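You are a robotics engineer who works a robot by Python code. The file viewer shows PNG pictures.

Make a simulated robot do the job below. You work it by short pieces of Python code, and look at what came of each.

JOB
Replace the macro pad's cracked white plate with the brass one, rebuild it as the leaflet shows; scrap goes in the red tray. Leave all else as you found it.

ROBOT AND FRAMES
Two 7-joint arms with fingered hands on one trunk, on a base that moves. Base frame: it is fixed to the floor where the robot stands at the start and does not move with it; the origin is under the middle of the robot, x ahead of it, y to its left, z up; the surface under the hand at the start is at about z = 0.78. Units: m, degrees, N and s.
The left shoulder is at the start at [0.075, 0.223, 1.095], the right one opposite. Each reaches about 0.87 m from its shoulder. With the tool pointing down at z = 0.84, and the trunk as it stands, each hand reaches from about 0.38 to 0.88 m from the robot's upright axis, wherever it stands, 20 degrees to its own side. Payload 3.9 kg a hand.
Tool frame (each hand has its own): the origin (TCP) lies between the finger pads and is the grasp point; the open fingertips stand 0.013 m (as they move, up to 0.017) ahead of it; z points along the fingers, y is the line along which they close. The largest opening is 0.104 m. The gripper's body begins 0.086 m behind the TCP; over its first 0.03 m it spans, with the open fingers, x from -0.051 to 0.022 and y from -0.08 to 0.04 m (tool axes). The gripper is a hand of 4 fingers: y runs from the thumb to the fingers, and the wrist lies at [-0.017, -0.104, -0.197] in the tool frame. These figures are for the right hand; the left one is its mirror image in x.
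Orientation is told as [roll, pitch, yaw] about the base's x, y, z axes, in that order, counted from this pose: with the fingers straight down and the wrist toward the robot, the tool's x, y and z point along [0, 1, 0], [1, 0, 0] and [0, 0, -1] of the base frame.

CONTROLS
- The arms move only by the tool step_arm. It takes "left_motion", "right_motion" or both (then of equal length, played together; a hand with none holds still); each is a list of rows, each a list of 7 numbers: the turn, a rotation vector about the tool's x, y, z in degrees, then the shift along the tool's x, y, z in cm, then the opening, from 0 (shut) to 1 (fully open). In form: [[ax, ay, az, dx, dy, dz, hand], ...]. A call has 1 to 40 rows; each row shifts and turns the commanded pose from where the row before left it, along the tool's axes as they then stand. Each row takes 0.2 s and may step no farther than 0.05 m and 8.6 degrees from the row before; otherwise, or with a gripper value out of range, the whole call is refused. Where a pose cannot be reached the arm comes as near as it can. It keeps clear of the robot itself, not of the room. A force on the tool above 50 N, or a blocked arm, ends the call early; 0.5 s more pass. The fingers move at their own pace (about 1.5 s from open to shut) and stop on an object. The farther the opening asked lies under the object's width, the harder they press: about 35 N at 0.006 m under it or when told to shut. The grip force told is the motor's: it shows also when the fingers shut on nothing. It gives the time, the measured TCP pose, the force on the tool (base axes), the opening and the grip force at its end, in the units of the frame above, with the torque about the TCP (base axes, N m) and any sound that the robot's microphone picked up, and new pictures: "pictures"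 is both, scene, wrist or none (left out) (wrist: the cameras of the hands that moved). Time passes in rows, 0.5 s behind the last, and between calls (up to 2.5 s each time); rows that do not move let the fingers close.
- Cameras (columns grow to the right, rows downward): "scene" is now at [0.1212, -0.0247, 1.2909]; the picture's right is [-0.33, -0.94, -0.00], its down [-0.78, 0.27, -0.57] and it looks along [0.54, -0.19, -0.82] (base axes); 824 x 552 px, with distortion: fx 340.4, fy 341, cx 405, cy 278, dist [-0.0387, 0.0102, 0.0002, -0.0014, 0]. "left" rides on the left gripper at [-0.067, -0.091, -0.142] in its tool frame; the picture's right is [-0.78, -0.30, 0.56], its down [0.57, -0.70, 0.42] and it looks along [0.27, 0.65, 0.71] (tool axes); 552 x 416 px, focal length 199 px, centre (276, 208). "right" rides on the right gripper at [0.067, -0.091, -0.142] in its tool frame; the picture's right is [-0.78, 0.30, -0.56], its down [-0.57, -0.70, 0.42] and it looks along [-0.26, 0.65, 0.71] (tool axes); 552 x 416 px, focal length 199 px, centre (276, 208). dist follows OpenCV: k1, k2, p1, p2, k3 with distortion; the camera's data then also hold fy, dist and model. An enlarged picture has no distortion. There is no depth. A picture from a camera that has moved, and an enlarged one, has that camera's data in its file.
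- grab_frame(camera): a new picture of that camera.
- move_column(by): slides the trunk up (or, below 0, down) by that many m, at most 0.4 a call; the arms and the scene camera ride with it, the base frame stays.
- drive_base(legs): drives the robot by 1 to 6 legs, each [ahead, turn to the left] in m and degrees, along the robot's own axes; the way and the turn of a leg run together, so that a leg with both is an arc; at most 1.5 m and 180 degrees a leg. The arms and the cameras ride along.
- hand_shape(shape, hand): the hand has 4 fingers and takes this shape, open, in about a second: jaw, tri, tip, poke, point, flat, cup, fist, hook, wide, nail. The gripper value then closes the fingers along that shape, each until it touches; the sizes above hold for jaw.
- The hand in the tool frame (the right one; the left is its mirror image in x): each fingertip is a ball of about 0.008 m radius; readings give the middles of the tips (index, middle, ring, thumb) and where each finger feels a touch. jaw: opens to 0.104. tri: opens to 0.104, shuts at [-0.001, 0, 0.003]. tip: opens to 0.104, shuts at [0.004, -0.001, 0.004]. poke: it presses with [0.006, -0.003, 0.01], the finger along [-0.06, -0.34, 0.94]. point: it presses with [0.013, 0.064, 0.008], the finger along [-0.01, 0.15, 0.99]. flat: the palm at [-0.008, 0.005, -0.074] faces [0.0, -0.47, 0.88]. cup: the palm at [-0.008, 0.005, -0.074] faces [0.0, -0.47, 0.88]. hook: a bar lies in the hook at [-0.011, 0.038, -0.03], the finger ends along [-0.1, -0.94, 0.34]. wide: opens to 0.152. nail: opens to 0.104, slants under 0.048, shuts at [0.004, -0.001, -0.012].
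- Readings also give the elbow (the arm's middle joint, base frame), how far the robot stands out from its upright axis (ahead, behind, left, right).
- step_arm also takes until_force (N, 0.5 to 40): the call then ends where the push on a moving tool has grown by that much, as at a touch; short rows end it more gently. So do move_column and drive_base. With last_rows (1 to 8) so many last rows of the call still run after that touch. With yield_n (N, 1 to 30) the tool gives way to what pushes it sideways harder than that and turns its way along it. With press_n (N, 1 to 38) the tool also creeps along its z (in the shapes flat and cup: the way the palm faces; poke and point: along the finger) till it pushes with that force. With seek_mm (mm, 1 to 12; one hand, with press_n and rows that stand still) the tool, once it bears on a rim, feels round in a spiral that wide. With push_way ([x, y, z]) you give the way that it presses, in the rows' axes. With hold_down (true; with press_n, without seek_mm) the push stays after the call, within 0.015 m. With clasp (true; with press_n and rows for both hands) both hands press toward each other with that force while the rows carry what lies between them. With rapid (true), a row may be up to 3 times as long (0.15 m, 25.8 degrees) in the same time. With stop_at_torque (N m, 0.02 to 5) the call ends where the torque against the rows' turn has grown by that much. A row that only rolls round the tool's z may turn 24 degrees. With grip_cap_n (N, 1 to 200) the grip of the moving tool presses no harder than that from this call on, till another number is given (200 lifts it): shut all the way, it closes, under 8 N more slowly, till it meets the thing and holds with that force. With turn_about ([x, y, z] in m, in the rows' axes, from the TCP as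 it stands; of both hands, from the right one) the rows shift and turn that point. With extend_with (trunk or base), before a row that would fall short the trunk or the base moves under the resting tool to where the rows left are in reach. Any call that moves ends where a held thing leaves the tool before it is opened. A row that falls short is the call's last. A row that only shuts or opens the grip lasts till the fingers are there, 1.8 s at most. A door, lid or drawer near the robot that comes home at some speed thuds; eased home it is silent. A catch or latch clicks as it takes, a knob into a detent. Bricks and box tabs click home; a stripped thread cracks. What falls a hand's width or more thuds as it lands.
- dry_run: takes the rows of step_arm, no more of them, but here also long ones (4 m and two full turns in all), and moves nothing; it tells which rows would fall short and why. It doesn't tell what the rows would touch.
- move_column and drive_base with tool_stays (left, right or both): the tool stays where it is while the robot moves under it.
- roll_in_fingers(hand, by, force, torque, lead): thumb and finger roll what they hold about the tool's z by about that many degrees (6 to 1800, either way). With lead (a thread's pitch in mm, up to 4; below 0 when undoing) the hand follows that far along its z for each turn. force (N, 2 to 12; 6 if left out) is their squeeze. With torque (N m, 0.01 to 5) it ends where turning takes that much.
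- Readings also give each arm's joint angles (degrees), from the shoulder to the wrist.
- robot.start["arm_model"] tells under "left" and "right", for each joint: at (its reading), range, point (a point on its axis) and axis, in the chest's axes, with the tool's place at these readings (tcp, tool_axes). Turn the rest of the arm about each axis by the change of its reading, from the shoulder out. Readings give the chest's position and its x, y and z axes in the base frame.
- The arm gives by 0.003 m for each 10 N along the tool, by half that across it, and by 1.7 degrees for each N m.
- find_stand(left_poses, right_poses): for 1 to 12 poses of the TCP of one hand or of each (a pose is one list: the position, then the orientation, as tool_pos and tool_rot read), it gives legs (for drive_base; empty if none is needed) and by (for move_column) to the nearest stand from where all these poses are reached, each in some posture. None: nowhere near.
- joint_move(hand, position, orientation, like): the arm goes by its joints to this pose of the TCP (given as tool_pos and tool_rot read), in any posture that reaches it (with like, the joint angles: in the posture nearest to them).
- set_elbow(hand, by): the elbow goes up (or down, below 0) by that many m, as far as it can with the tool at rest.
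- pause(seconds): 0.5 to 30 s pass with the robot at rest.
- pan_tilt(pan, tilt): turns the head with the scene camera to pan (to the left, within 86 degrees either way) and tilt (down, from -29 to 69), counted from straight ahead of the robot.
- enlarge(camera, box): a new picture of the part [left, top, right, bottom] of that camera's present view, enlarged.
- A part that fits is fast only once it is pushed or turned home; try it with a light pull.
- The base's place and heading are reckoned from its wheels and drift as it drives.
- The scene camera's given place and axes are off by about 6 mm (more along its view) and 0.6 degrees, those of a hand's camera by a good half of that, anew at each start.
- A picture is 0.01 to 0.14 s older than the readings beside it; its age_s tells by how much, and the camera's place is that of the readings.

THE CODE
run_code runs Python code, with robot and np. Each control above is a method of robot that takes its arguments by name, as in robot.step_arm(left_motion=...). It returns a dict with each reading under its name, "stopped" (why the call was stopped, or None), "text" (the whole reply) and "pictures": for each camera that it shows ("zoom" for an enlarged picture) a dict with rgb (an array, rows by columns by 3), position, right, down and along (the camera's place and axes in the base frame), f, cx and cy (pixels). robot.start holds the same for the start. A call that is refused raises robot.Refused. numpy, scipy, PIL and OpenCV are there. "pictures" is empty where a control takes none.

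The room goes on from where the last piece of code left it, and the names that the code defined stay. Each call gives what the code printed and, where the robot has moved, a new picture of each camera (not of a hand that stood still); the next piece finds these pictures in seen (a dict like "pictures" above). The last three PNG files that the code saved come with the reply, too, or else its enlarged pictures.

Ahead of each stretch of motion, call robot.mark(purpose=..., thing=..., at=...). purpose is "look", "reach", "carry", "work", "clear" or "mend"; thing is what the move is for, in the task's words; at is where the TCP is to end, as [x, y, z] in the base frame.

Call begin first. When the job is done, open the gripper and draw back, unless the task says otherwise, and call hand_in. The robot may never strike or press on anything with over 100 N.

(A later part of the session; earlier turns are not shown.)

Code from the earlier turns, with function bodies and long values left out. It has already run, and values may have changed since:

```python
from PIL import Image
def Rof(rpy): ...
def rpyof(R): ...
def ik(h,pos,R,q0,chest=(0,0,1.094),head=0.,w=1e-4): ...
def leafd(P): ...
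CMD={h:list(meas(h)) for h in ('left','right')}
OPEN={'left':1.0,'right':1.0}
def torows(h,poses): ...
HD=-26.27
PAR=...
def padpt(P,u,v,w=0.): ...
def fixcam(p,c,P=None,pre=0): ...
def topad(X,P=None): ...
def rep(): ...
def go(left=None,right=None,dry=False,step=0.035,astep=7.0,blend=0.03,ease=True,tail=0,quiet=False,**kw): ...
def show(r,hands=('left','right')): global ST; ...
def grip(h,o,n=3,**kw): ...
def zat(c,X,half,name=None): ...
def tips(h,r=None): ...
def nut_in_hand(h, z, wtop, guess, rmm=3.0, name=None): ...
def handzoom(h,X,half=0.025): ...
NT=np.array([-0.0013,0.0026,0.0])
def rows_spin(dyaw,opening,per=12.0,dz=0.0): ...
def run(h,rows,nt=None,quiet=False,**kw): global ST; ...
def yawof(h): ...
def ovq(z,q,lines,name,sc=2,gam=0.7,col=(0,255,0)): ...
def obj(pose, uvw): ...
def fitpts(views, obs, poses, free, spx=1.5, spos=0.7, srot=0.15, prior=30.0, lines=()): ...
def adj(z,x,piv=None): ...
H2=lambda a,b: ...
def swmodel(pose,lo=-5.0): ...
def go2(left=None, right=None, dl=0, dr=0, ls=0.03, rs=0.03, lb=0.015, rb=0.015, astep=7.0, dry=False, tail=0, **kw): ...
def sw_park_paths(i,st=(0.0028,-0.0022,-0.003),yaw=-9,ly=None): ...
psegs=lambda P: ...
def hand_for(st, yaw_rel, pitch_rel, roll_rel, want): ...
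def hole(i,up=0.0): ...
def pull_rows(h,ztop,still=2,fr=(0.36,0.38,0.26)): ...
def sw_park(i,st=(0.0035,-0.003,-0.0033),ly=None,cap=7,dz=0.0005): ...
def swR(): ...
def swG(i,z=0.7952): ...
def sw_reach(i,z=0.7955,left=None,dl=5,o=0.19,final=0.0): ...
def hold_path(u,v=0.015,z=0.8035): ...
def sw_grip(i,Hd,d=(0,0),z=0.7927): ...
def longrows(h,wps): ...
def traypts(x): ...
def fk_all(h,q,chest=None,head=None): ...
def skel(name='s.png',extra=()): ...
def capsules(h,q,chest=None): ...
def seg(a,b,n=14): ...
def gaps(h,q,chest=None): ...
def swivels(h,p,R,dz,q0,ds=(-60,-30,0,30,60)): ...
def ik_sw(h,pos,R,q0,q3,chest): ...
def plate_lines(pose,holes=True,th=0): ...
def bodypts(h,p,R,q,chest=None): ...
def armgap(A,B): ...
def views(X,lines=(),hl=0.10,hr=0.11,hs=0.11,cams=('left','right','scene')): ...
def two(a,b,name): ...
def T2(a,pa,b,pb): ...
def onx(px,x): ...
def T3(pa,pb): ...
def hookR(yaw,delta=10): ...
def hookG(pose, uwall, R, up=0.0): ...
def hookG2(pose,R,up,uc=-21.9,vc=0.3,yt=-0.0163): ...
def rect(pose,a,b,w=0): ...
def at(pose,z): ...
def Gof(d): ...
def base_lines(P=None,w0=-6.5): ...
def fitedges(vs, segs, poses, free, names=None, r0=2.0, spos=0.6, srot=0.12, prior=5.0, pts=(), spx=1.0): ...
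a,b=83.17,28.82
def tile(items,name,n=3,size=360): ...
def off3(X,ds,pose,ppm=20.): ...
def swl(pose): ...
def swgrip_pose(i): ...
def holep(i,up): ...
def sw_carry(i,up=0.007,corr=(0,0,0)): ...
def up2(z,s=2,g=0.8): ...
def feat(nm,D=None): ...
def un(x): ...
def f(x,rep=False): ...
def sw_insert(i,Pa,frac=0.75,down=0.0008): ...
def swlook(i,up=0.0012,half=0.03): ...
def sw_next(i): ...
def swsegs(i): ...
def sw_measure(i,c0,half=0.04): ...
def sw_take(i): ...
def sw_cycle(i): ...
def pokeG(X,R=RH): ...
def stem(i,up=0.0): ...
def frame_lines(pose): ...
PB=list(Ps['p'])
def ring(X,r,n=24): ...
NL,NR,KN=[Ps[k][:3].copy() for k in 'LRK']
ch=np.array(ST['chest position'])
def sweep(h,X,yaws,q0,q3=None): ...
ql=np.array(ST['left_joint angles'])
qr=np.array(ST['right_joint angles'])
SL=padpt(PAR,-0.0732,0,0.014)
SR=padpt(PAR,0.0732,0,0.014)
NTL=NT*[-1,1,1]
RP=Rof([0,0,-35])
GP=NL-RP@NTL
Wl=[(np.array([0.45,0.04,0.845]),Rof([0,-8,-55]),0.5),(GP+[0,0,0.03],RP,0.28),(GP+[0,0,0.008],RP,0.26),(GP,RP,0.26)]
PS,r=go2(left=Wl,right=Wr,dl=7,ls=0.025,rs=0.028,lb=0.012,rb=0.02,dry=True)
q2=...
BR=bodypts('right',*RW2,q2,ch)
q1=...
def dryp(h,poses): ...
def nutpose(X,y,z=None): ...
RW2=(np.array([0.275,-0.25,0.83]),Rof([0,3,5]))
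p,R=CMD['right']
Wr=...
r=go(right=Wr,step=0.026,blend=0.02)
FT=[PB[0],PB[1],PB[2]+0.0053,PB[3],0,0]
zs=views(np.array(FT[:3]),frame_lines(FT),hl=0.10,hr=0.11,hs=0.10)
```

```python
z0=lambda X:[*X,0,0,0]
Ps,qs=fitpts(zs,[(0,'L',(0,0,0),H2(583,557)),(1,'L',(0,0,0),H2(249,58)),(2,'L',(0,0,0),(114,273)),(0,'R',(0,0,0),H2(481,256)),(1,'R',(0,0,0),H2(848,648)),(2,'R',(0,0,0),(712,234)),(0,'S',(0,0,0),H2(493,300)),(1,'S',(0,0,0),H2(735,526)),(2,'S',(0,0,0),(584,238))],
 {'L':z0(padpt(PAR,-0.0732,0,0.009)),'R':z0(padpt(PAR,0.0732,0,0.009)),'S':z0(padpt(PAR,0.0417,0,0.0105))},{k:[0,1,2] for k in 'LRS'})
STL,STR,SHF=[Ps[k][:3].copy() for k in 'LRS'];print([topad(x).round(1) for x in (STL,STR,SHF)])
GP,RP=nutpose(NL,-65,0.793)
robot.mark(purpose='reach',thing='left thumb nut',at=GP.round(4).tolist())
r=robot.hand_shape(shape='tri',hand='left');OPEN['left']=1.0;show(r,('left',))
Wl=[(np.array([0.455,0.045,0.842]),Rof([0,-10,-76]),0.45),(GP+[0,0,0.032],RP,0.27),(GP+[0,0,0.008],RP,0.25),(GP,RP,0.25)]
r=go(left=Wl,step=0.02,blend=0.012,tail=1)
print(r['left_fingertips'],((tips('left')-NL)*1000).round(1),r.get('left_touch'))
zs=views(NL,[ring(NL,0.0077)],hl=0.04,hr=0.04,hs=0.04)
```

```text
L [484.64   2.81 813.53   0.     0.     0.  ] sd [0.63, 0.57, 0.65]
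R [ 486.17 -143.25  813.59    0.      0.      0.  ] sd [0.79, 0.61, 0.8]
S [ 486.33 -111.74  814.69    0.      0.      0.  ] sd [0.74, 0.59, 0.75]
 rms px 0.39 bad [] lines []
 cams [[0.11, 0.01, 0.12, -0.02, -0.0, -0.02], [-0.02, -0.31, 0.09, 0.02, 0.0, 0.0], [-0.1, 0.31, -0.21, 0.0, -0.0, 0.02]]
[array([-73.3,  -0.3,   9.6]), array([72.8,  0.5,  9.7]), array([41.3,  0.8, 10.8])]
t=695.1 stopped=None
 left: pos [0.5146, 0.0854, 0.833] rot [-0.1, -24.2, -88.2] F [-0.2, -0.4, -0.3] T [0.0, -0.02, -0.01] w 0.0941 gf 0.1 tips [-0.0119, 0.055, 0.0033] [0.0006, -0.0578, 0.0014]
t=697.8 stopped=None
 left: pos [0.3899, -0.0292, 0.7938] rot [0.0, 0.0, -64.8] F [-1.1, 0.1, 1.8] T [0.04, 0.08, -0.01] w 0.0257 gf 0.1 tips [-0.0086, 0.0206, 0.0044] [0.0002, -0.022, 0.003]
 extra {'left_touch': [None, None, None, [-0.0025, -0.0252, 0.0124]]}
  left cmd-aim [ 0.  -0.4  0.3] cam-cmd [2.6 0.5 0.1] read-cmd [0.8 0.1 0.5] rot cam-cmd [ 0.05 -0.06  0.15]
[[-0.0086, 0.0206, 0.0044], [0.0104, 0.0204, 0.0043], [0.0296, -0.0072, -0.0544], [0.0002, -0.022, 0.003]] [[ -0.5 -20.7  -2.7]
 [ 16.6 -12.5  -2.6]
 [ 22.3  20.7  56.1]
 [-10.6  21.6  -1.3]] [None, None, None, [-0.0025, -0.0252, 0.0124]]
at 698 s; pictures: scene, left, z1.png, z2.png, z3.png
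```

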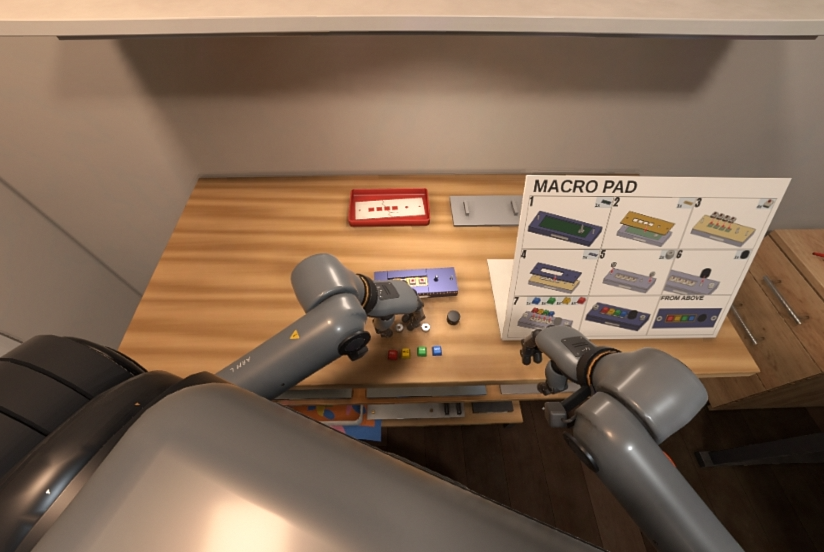

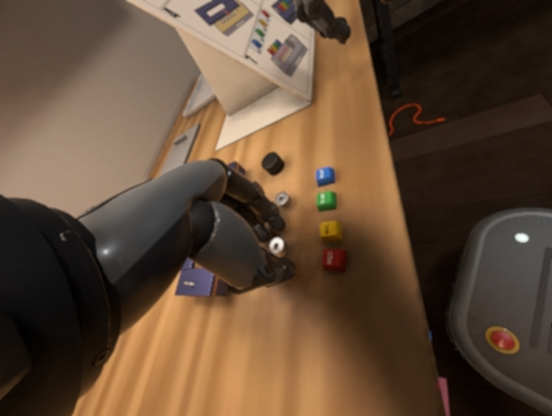

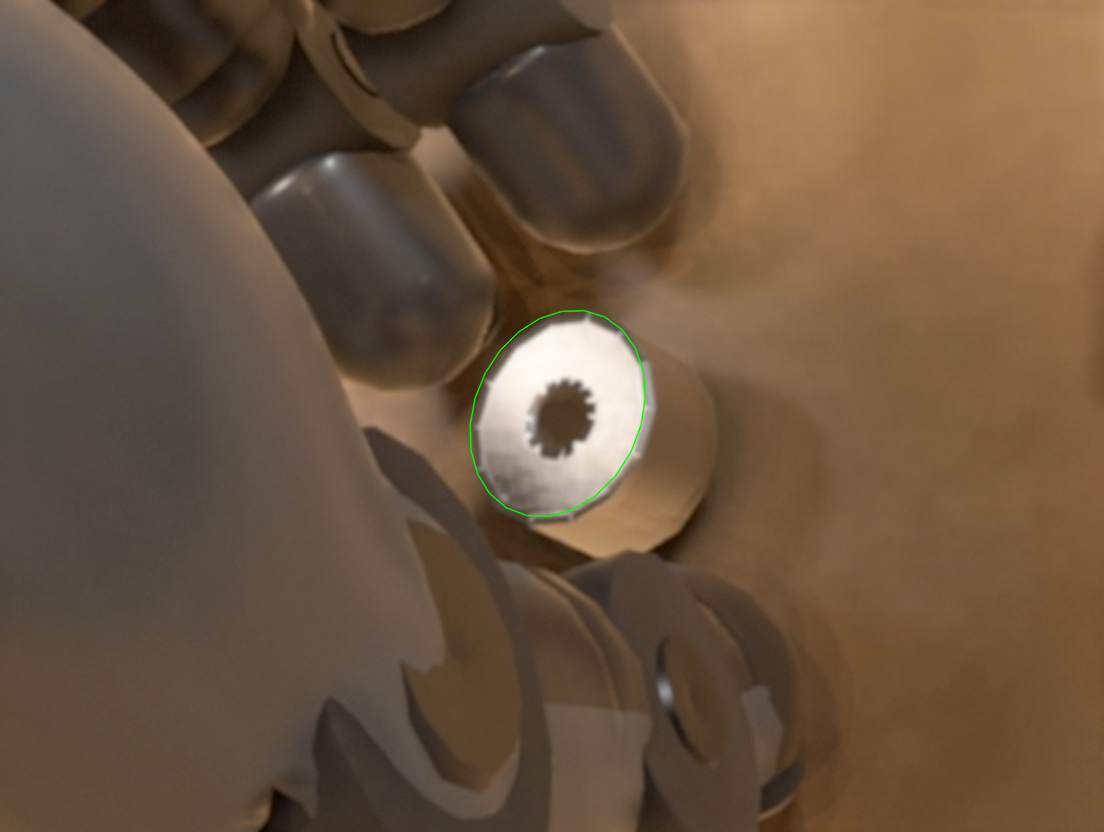

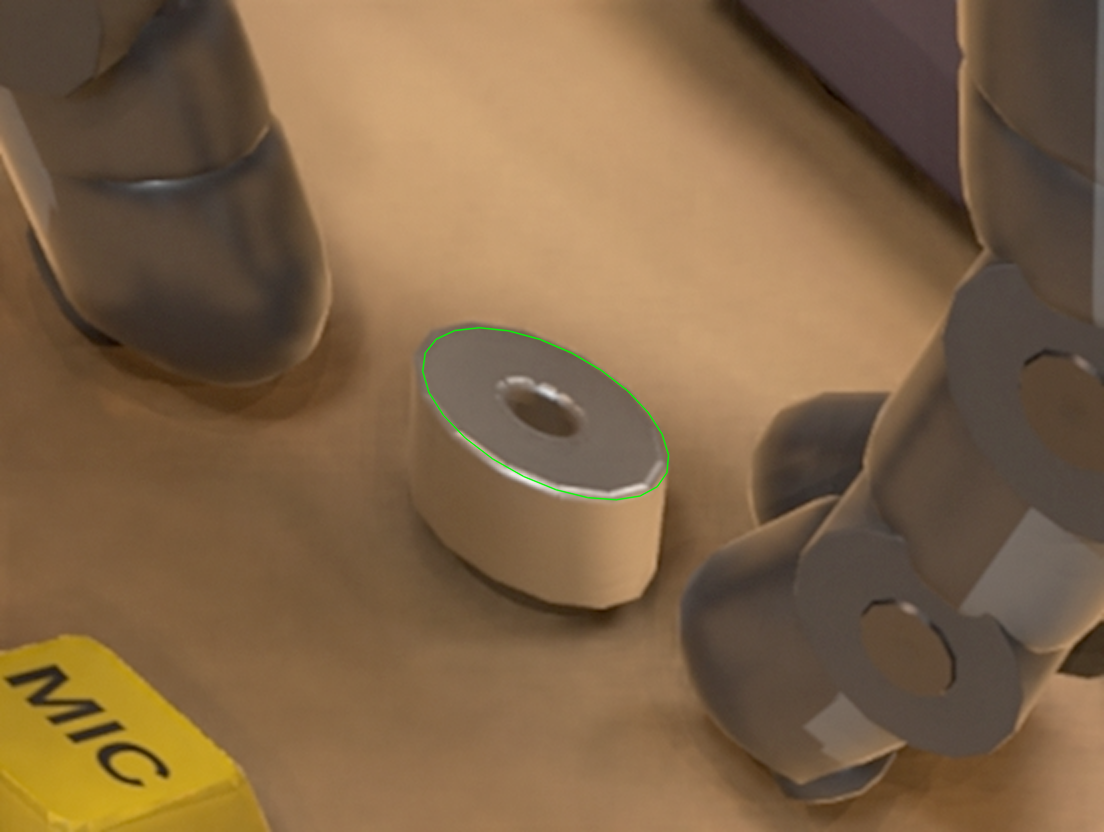

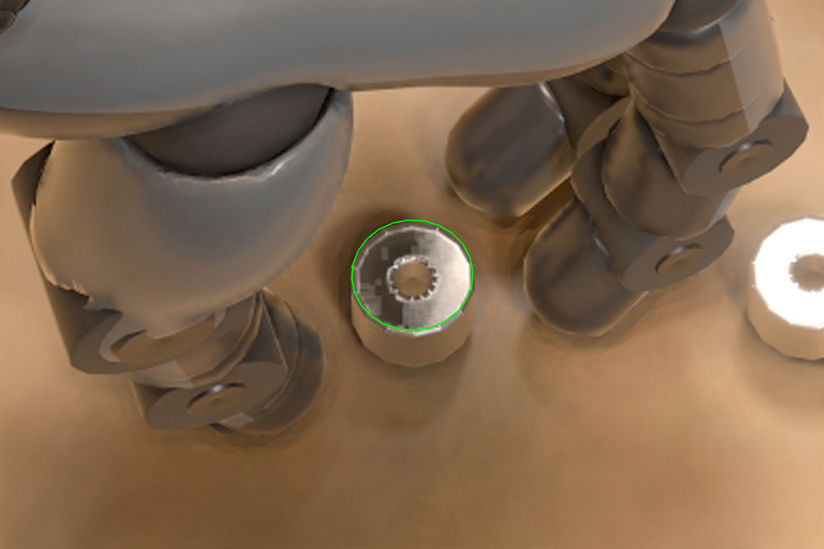

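```python
r=grip('left',0.0,2,grip_cap_n=7);print(r['left_fingertips'],r.get('left_touch'))
p,R=CMD['left'];z=handzoom('left',NL);t,X,s=nut_in_hand('left',z,NL[2],NL,4.0);print('nut in hand',(t*1000).round(1),s)
NH=R.T@(NL-p);print((NH*1000).round(1))
RT=Rof([0,0,-55]);pT=STL+[0,0,0.0143]-RT@np.array([t[0],t[1],NH[2]])
tt=r.get('left_touch')
if tt and sum(x is not None for x in tt)>=3:
    robot.mark(purpose='carry',thing='left thumb nut onto its stud',at=(pT-[0,0,0.0085]).round(4).tolist())
    r=go(left=[(p+[0,0,0.008],R,0.0),(p+[0.008,0.004,0.04],R,0.0),(pT+[0,0,0.01],RT,0.0),(pT,RT,0.0)],step=0.018,blend=0.012,tail=1)
    print(r['left_fingertips'],r.get('left_touch'))
    NX=STL+[0,0,0.0143]
    zs=views(STL+[0,0,0.005],[ring(NX,0.0077),ring(STL,0.001)],hl=0.035,hr=0.035,hs=0.035)
```

```text
t=699.7 stopped=None
 left: pos [0.3899, -0.029, 0.7937] rot [-0.1, 0.0, -64.8] F [-0.6, -0.4, 1.2] T [0.0, 0.03, -0.02] w 0.0069 gf 6.8 tips [-0.0082, 0.0117, 0.0038] [-0.0005, -0.0115, 0.0031]
 extra {'left_mean force': [-0.05, 0.49, 2.24], 'left_touch': [[-0.0036, 0.0079, 0.0038], [0.007, 0.0061, 0.0036], None, [0.0001, -0.0072, 0.004]], 'right_mean force': [0.07, 0.09, 0.0]}
[[-0.0082, 0.0117, 0.0038], [0.0104, 0.0092, 0.0048], [0.0306, -0.0068, -0.0588], [-0.0005, -0.0115, 0.0031]] [[-0.0036, 0.0079, 0.0038], [0.007, 0.0061, 0.0036], None, [0.0001, -0.0072, 0.004]]
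nut in hand [0.1 3.2 1.8] 0.7530304789543152
[1.4 2.3 1.5]
t=702.1 stopped=None
 left: pos [0.4825, 0.0039, 0.8291] rot [0.1, 0.2, -55.3] F [-0.3, -0.3, 0.6] T [-0.04, -0.02, 0.0] w 0.007 gf 7.4 tips [-0.0082, 0.0117, 0.0038] [0.001, -0.0122, 0.0037]
 extra {'left_touch': [[-0.004, 0.0077, 0.0041], [0.0076, 0.0064, 0.0032], None, [0.0011, -0.0063, 0.0032]]}
  left cmd-aim [ 0.3 -0.2  0.4] cam-cmd [-1.1 -0.7 -2. ] read-cmd [-0.5 -1.3 -0.6] rot cam-cmd [ 0.05  0.13 -0.32]
[[-0.0082, 0.0117, 0.0038], [0.0104, 0.0092, 0.0048], [0.0293, -0.0062, -0.0646], [0.001, -0.0122, 0.0037]] [[-0.004, 0.0077, 0.0041], [0.0076, 0.0064, 0.0032], None, [0.0011, -0.0063, 0.0032]]
at 702 s; pictures: scene, left, z1.png, z2.png, z3.png
```

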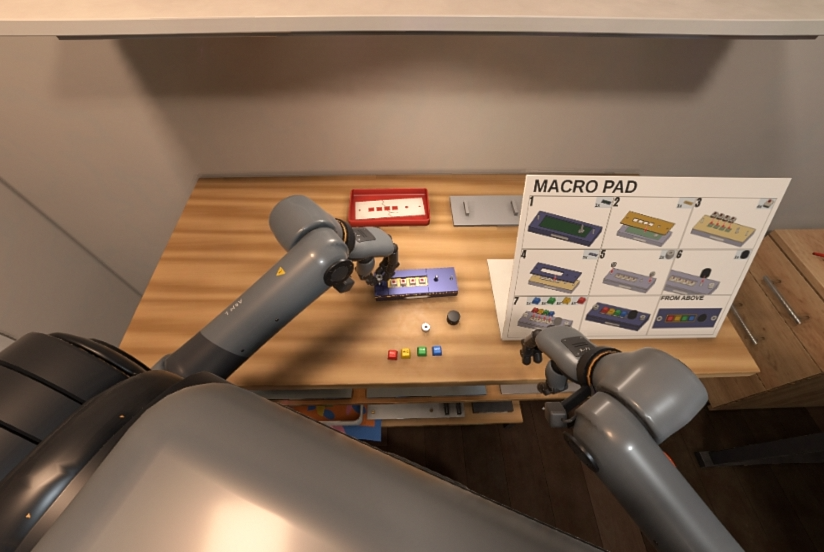

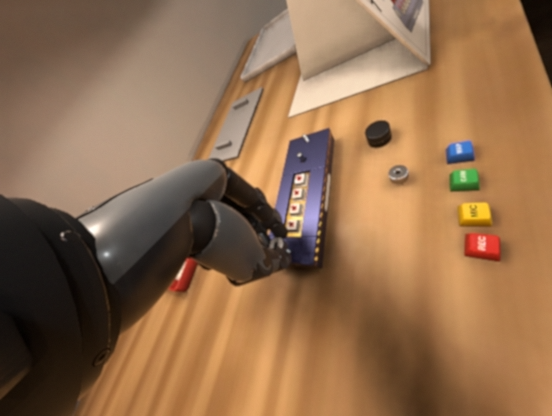

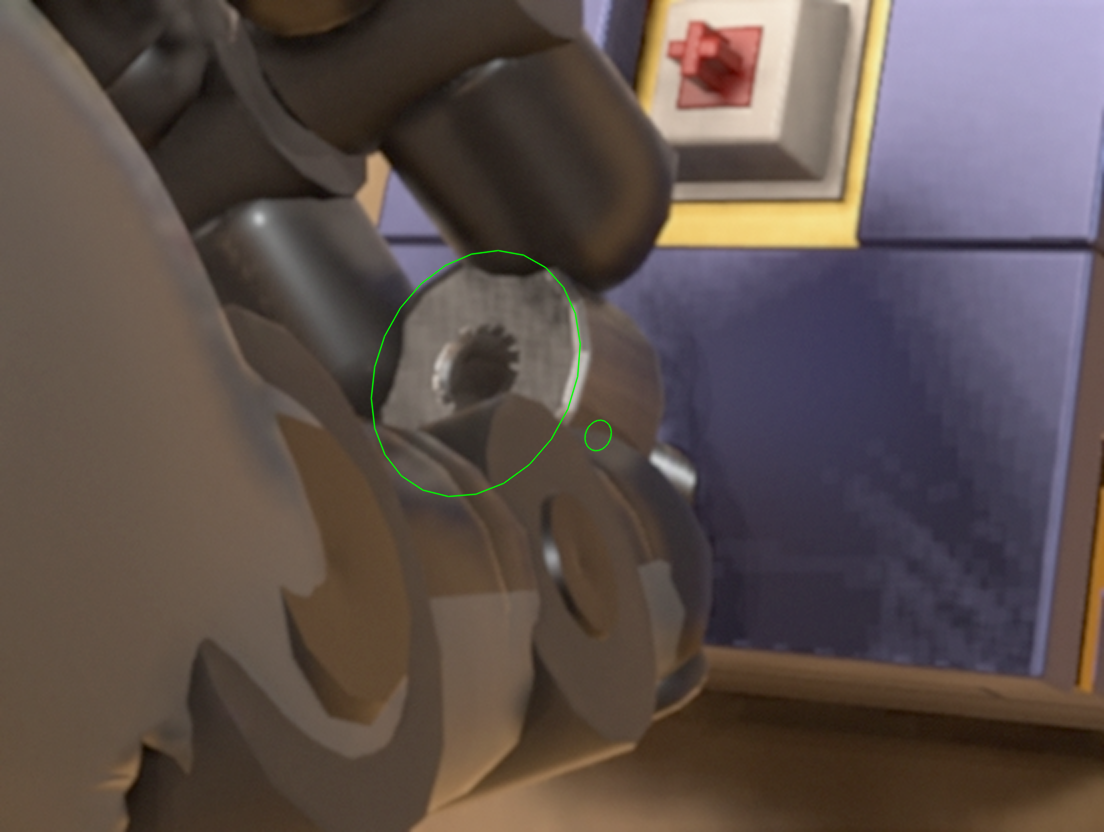

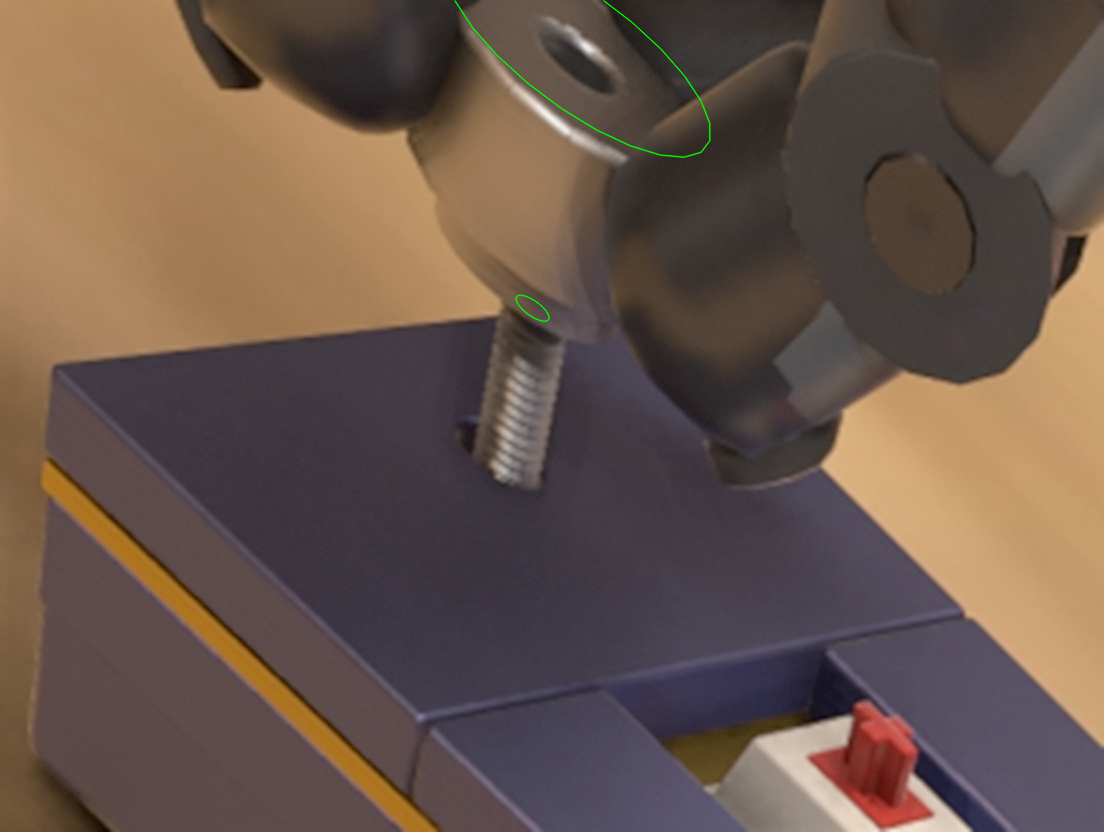

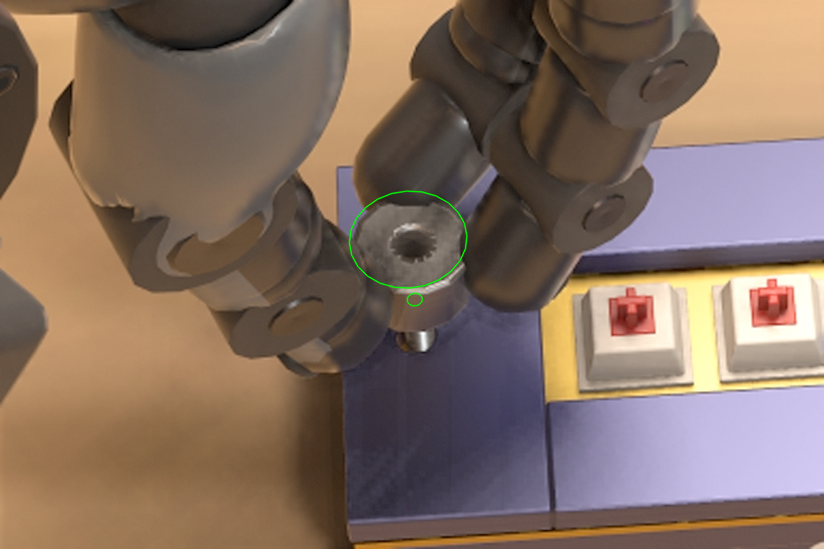

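```python
def nutlines(pose,R0=7.6,hb=9.5,rb=5.5):
    t=np.linspace(0,2*np.pi,25);c=lambda r,w:obj(pose,np.c_[r*np.cos(t),r*np.sin(t),0*t+w]/1000)
    return [c(R0,0),c(2.4,0),c(R0,-hb),c(rb,-12)]
Ps,qs=fitpts(zs,[(0,'N',(0,0,0),H2(477,368)),(1,'N',(0,0,0),H2(580,55)),(2,'N',(0,0,0),(412,243)),(1,'S',(0,0,-9.6),H2(510,468)),(2,'S',(0,0,-9.6),(419,338))],{'S':z0(STL),'N':z0(NX)},{'S':[],'N':[0,1,2]},
  lines=[(1,'S',(0,0,0),(0,0,-9),H2(531,345)),(0,'S',(0,0,0),(0,0,-9),H2(672,472))])
NP=list(Ps['N']);print((np.array(NP[:3])-STL)*1000)
ims=[]
for c in ('right','scene'):
    for X,P_ in ((np.array(NP[:3])-[0,0,0.009],NP),(NR-[0,0,0.006],z0(NR))):
        z=zat(c,X,0.022);z['rgb']=(255*(z['rgb']/255.)**0.75).astype(np.uint8);ovq(z,fixcam(z,c),nutlines(P_),'t.png',sc=1 if c=='scene' else 2);im=np.array(Image.open('t.png'));ims.append(im)
Image.fromarray(np.hstack([i[60:780,220:880] for i in ims[:2]])).save('z1.png');Image.fromarray(np.hstack([i[:,130:700] for i in ims[2:]])).save('z2.png')
```

```text
S [484.64   2.81 813.53   0.     0.     0.  ] sd []
N [483.96   2.65 827.75   0.     0.     0.  ] sd [0.29, 0.18, 0.27]
 rms px 0.67 bad [] lines [0.1, -0.7]
 cams [[-0.29, 0.09, -0.25, 0.02, -0.01, 0.0], [-0.25, 0.19, -0.19, 0.02, 0.01, 0.0], [-0.08, 0.15, -0.04, -0.03, 0.0, -0.0]]
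[-0.6735 -0.1565 14.2202]
at 702 s; pictures: t.png, z1.png, z2.png
```

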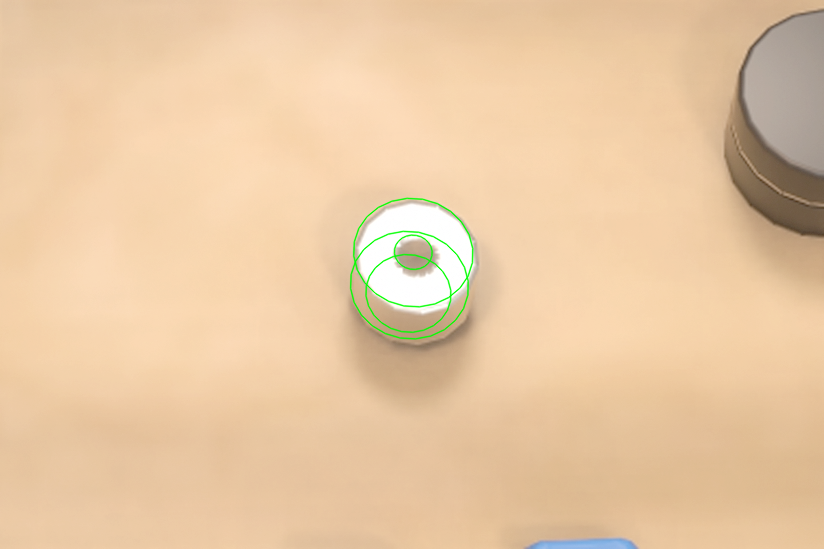

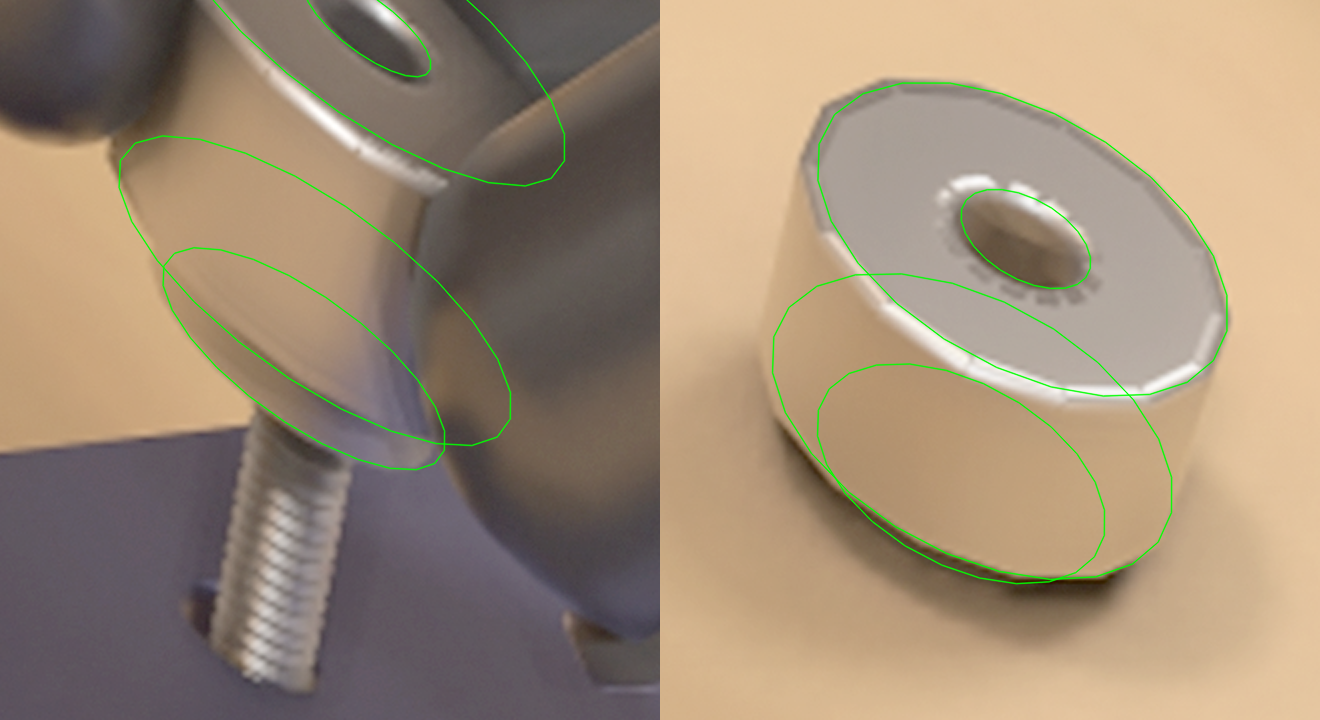

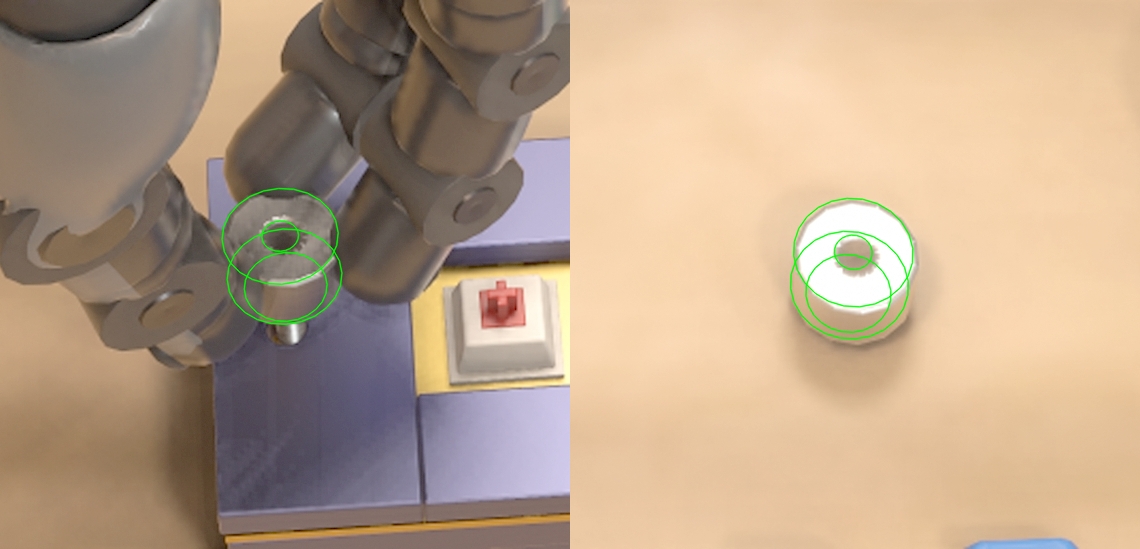

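```python
def nut_down(NP,S,tot=0.0102):
    p,R=CMD['left'];d=np.array(S)-np.array(NP[:3]);d[2]=0;p1=p+d
    P=[(p1-[0,0,0.0004],R,0.0)]+[(p1-[0,0,tot*f],R,0.0) for f in (0.14,0.26,0.4,0.55,0.7,0.82,0.92,1.0)]
    r=run('left',torows('left',P),until_force=2.5);print('went down',round((p[2]-CMD['left'][0][2])*1000,2),'top w about',round(topad(NP[:3])[2]-(p[2]-CMD['left'][0][2])*1000,2));return r
r=nut_down(NP,STL)
NX=np.array([STL[0],STL[1],PAR['zt']+0.0152])
zs=views(NX-[0,0,0.006],nutlines(z0(NX)),hl=0.03,hr=0.03,hs=0.03)
```

```text
t=704.4 stopped=stopped in row 9 (left hand): the force on the tool changed by as much as was asked; the commanded pose now lies on the row's line, as far along as the tool got
 left: pos [0.4825, 0.0036, 0.8209] rot [0.1, 0.2, -55.3] F [-0.3, -1.4, -1.2] T [0.0, 0.0, 0.0] w 0.0065 gf 7.0 tips [-0.0082, 0.0117, 0.0038] [0.0008, -0.0126, 0.0034]
 extra {'left_touch': [[-0.0045, 0.0067, 0.0036], [0.0068, 0.0049, 0.0038], None, [0.0016, -0.0062, 0.0035]], 'stopped in row 9 (left hand)': "the force on the tool changed by as much as was asked; the commanded pose now lies on the row's line, as far along as the tool got"}
went down 8.23 top w about 15.62
at 704 s; pictures: scene, left, z1.png, z2.png, z3.png
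```

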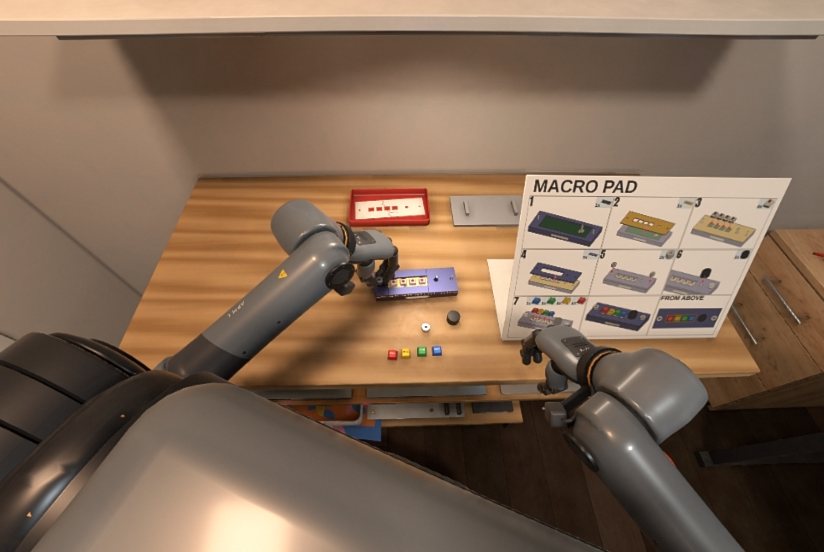

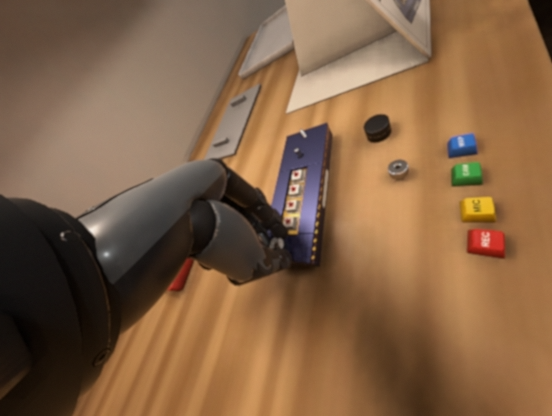

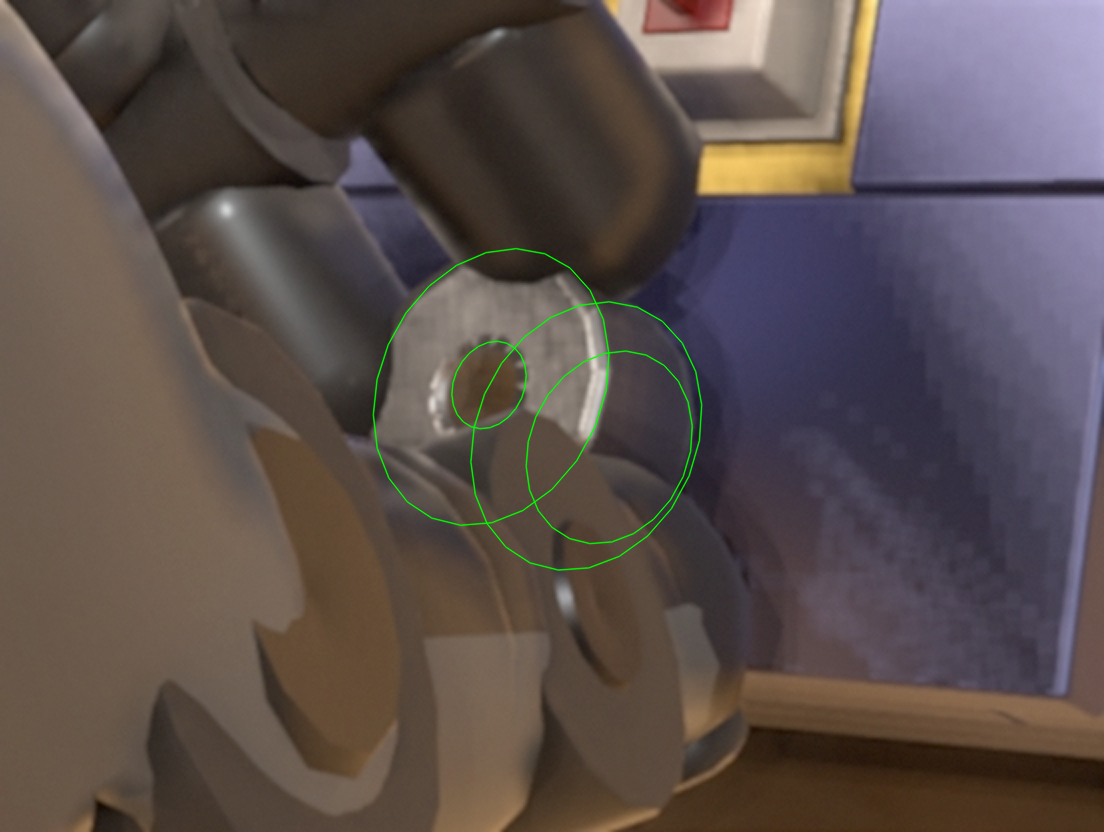

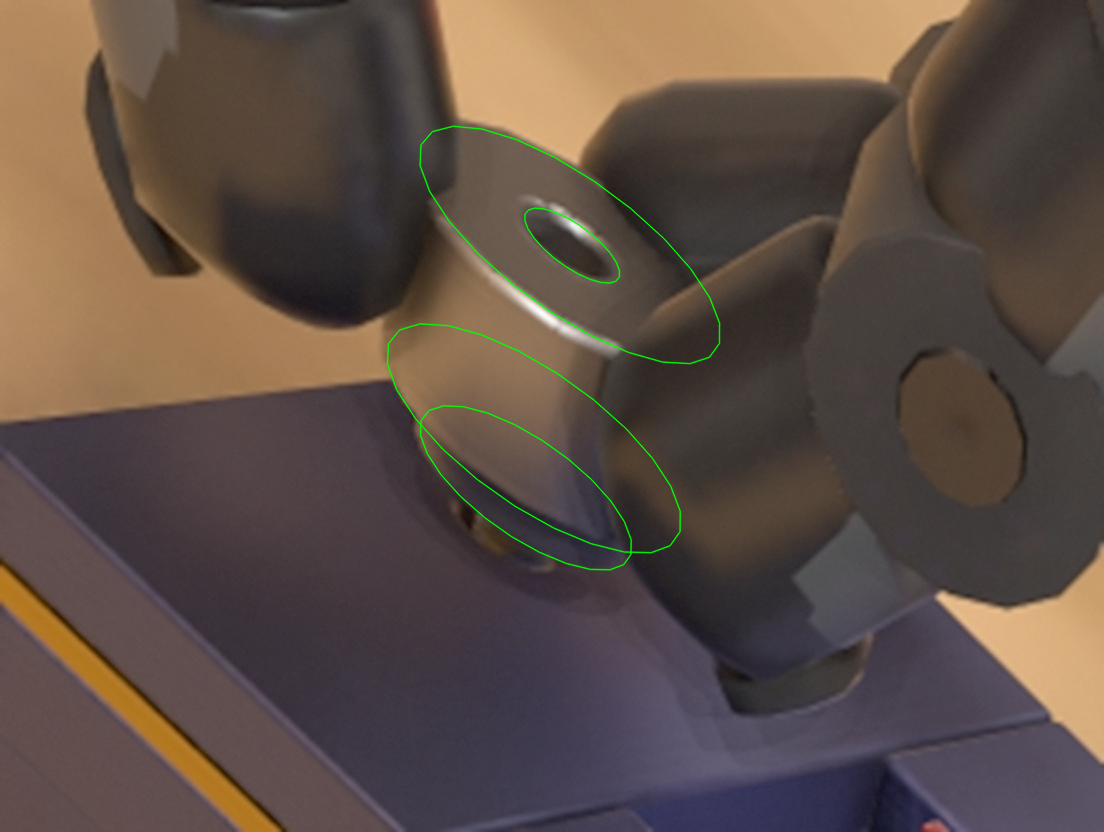

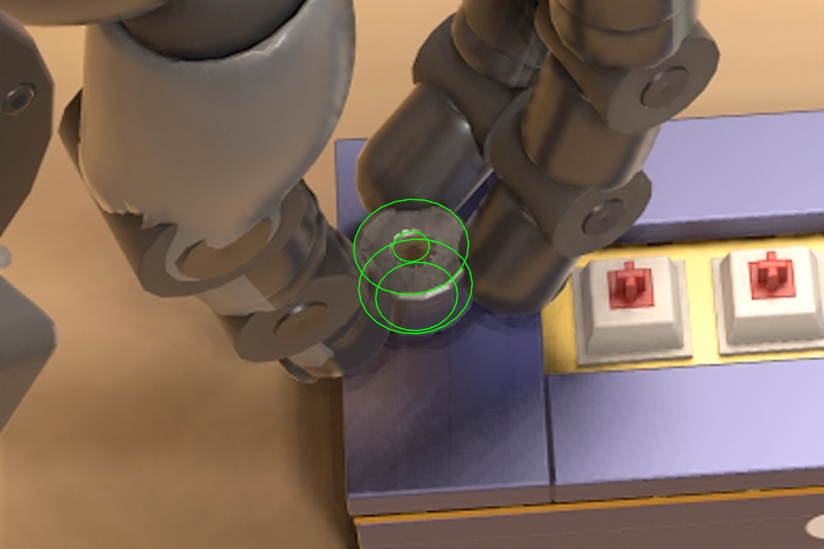

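```python
def padtrack(ref=None):
    # frame's pose in the scene camera from the edges that the left hand leaves free
    z=zat('scene',np.array(FT[:3]),0.10);z2=zat('right',np.array(FT[:3]),0.11);return z,z2
fseg=[((0,1),'f',(-30,b,0),(a,b,0)),((0,1),'f',(a,-b,0),(a,b,0)),((0,),'f',(-56,-11.8,0),(24,-11.8,0)),((0,),'f',(-a,-b,0),(-a,-15,0)),((1,),'f',(-a,-b,0),(-a,0,0)),((0,),'f',(24.2,-11.8,0),(24.2,11.8,0)),((0,1),'f',(-a,-b,-5.3),(a,-b,-5.3))]
import io,contextlib
def track(segs=None,r0=2.5,names=None):
    global FT
    zz=padtrack()
    with contextlib.redirect_stdout(io.StringIO()) as o:
        Ps,qs=fitedges(list(zz),segs or fseg,{'f':FT},{'f':[0,1,3]},names,r0=r0,spos=0.4,srot=0.08)
    d=(np.array(Ps['f'])-FT)*[1000,1000,0,1,0,0];FT=list(Ps['f']);print('pad',np.round(FT[:2],4),round(FT[3],2),'moved',d[[0,1,3]].round(2));return o.getvalue()
print(track(names={0:'z1.png',1:'z2.png'}))
NTL=np.array([0.0007,0.0014,0])
p0=CMD['left'][0].copy();c0=p0+CMD['left'][1]@NTL
robot.mark(purpose='work',thing='left thumb nut, screw down',at=(p0-[0,0,0.003]).round(4).tolist())
r=run('left',rows_spin(-160-yawof('left'),0.0,12)+[[0,0,0,0,0,0,0.0]]*2,NTL,yield_n=1.5,press_n=2)
print((CMD['left'][0]+CMD['left'][1]@NTL-c0)*1000,rpyof(CMD['left'][1]),r['left_joint angles'])
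track(names={0:'z1.png'})
z=zat('right',NX-[0,0,0.006],0.03);ovq(z,fixcam(z,'right'),nutlines(z0(NX)),'z2.png')
```

```text
pad [ 0.4849 -0.0693] 0.62 moved [-0.39  1.11  0.31]
  scene [-0.23  0.21  0.23 -0.01 -0.03  0.01] 0(63):0.26 1(48):0.04 2(47):-0.93 3(10):0.23 5(14):-0.23 6(68):-0.00
  right [ 0.23 -0.22  0.25  0.07  0.07 -0.01] 0(94):-0.36 1(25):-0.06 4(24):0.03 6(112):0.67
f [484.9  -69.34 804.15   0.62   0.     0.  ] sd [0.37, 0.29, 0.14]

t=707.0 stopped=None
 left: pos [0.4847, 0.0045, 0.8198] rot [0.3, -0.1, -160.0] F [0.8, -2.4, 0.7] T [0.0, 0.0, 0.03] w 0.0065 gf 6.8 tips [-0.0077, 0.0108, 0.0031] [0.0003, -0.0138, 0.0029]
 extra {'left_mean force': [0.84, -1.16, 2.11], 'left_touch': [[-0.0038, 0.0065, 0.0033], [0.0065, 0.0044, 0.0035], None, [0.0012, -0.0055, 0.0038]], 'right_mean force': [0.22, 0.69, 0.14]}
[-1.1851 -0.8648 -2.069 ] [   0.0927    0.1434 -159.989 ] [22.9, 47.9, -24.2, 104.2, 92.1, -104.6, -90.9]
pad [ 0.4845 -0.0694] 0.72 moved [-0.43 -0.06  0.1 ]
at 707 s; pictures: scene, left, z1.png, z2.png
```

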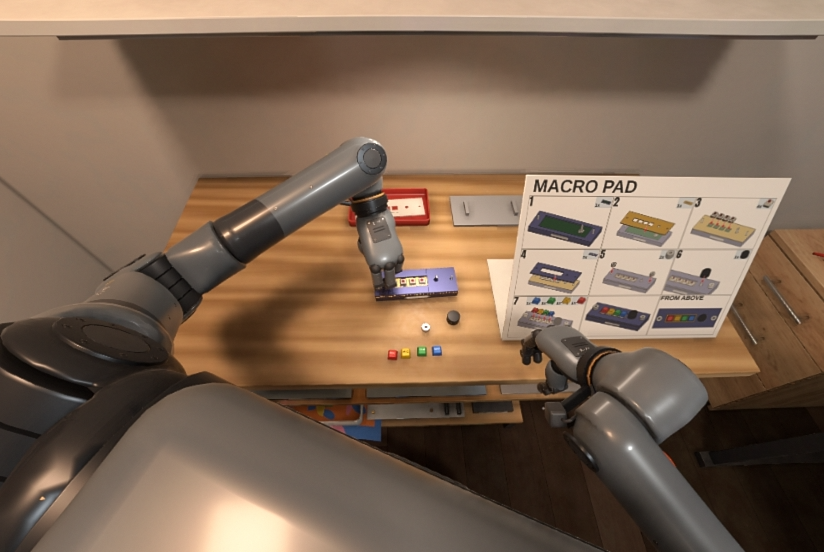

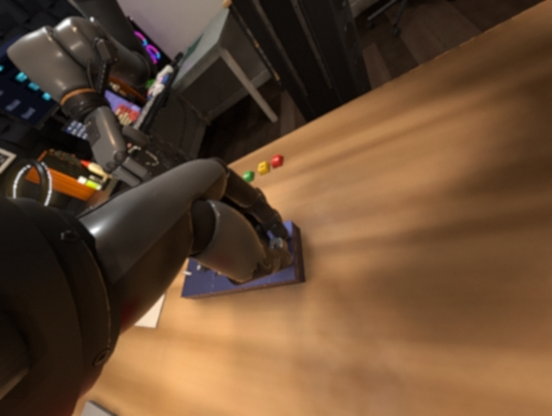

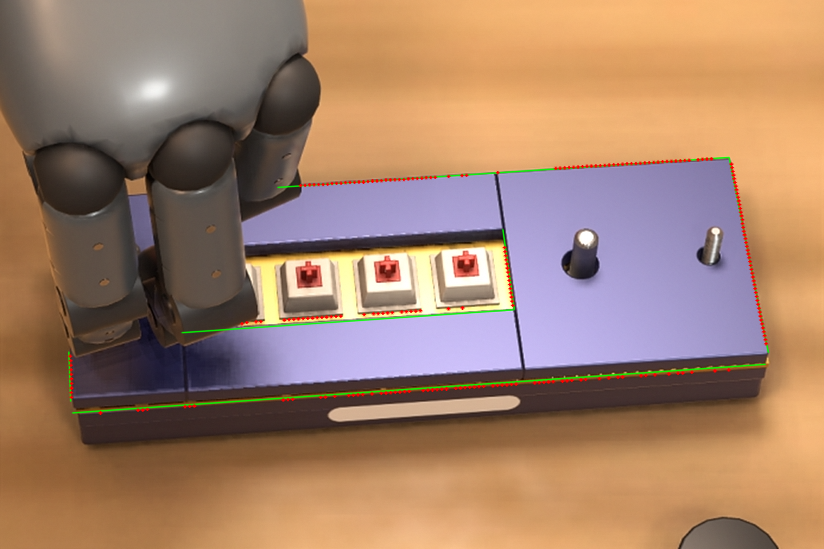

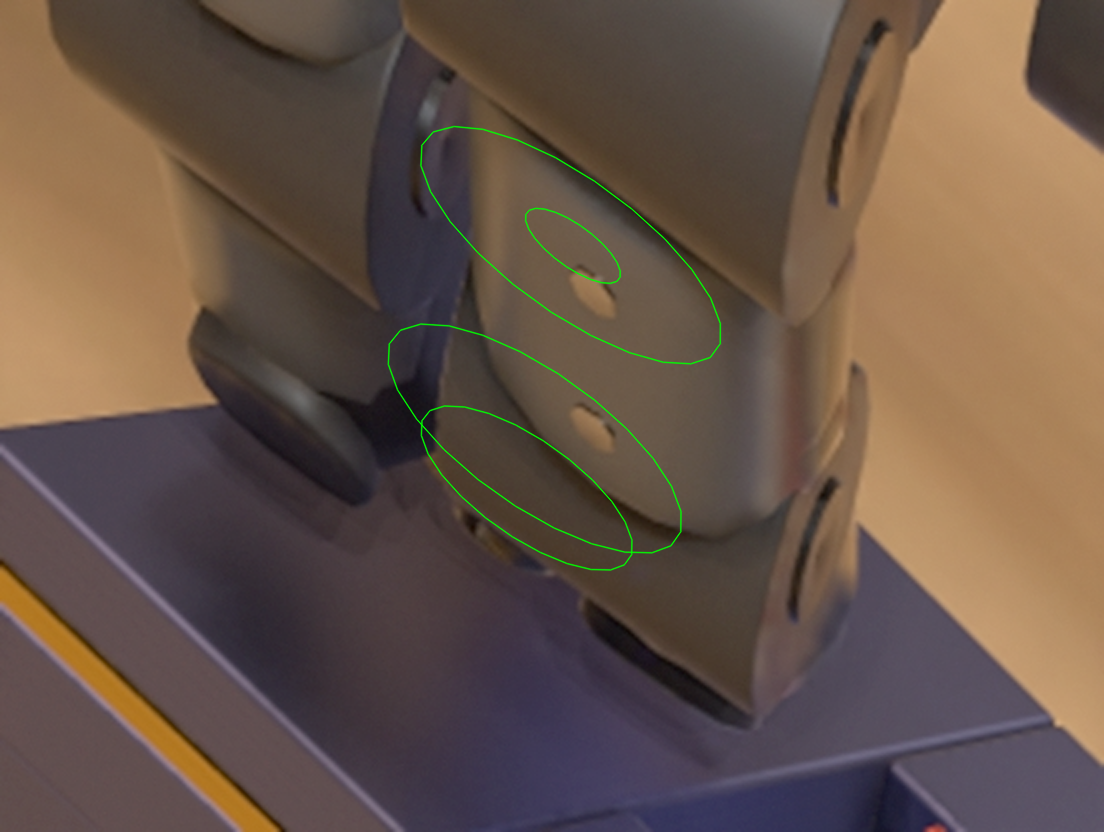

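```python
TURN={'L':105.0}
def back(yaw0,ztop,o=0.13,per=20,c=None):
    p,R=CMD['left'];cn=p+R@NTL;dz=(PAR['zt']+ztop/1000+0.0016)-p[2]
    rows=[[0,0,0,0,0,0,o]]+rows_spin(yaw0-yawof('left'),o,per,dz)
    if c is not None:
        d=Rof([0,0,yaw0]).T@np.r_[np.array(c)[:2]-cn[:2],0]*100
        for q_ in rows[-2:]: q_[3]+=d[0]/2;q_[4]+=d[1]/2
    return run('left',rows,NTL,quiet=True)
def stroke(yaw1,cap=7,per=13,still=0,**kw):
    c0=CMD['left'][0]+CMD['left'][1]@NTL;y0=yawof('left')
    r=run('left',[[0,0,0,0,0,0,0.0]]+rows_spin(yaw1-y0,0.0,per)+[[0,0,0,0,0,0,0.0]]*still,NTL,quiet=True,grip_cap_n=cap,**kw)
    print('   centre moved',((CMD['left'][0]+CMD['left'][1]@NTL-c0)*1000).round(1),'turned',round(y0-yawof('left'),1),r.get('left_touch'));return r,y0-yawof('left')
r=back(15,15.0,c=STL)
print(r['left_joint angles'],r.get('left_touch'),((tips('left')-NX)*1000).round(1)[[0,1,3]])
zs=views(NX-[0,0,0.006],nutlines(z0(NX)),hl=0.03,hr=0.03,hs=0.03)
```

```text
t=710.2 stop=None F=[-0.5, -0.6, -0.6] T=[0.02, 0.01, -0.02] w=0.0119 gf=0.0 yaw=15.2 
[-8.4, 11.9, -27.4, 124.0, -27.5, -95.3, 62.5] None [[ 14.3  -4.9  -2.9]
 [  9.8  12.9  -2.5]
 [-16.4  -3.7  -2.5]]
at 710 s; pictures: scene, left, z1.png, z2.png, z3.png
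```

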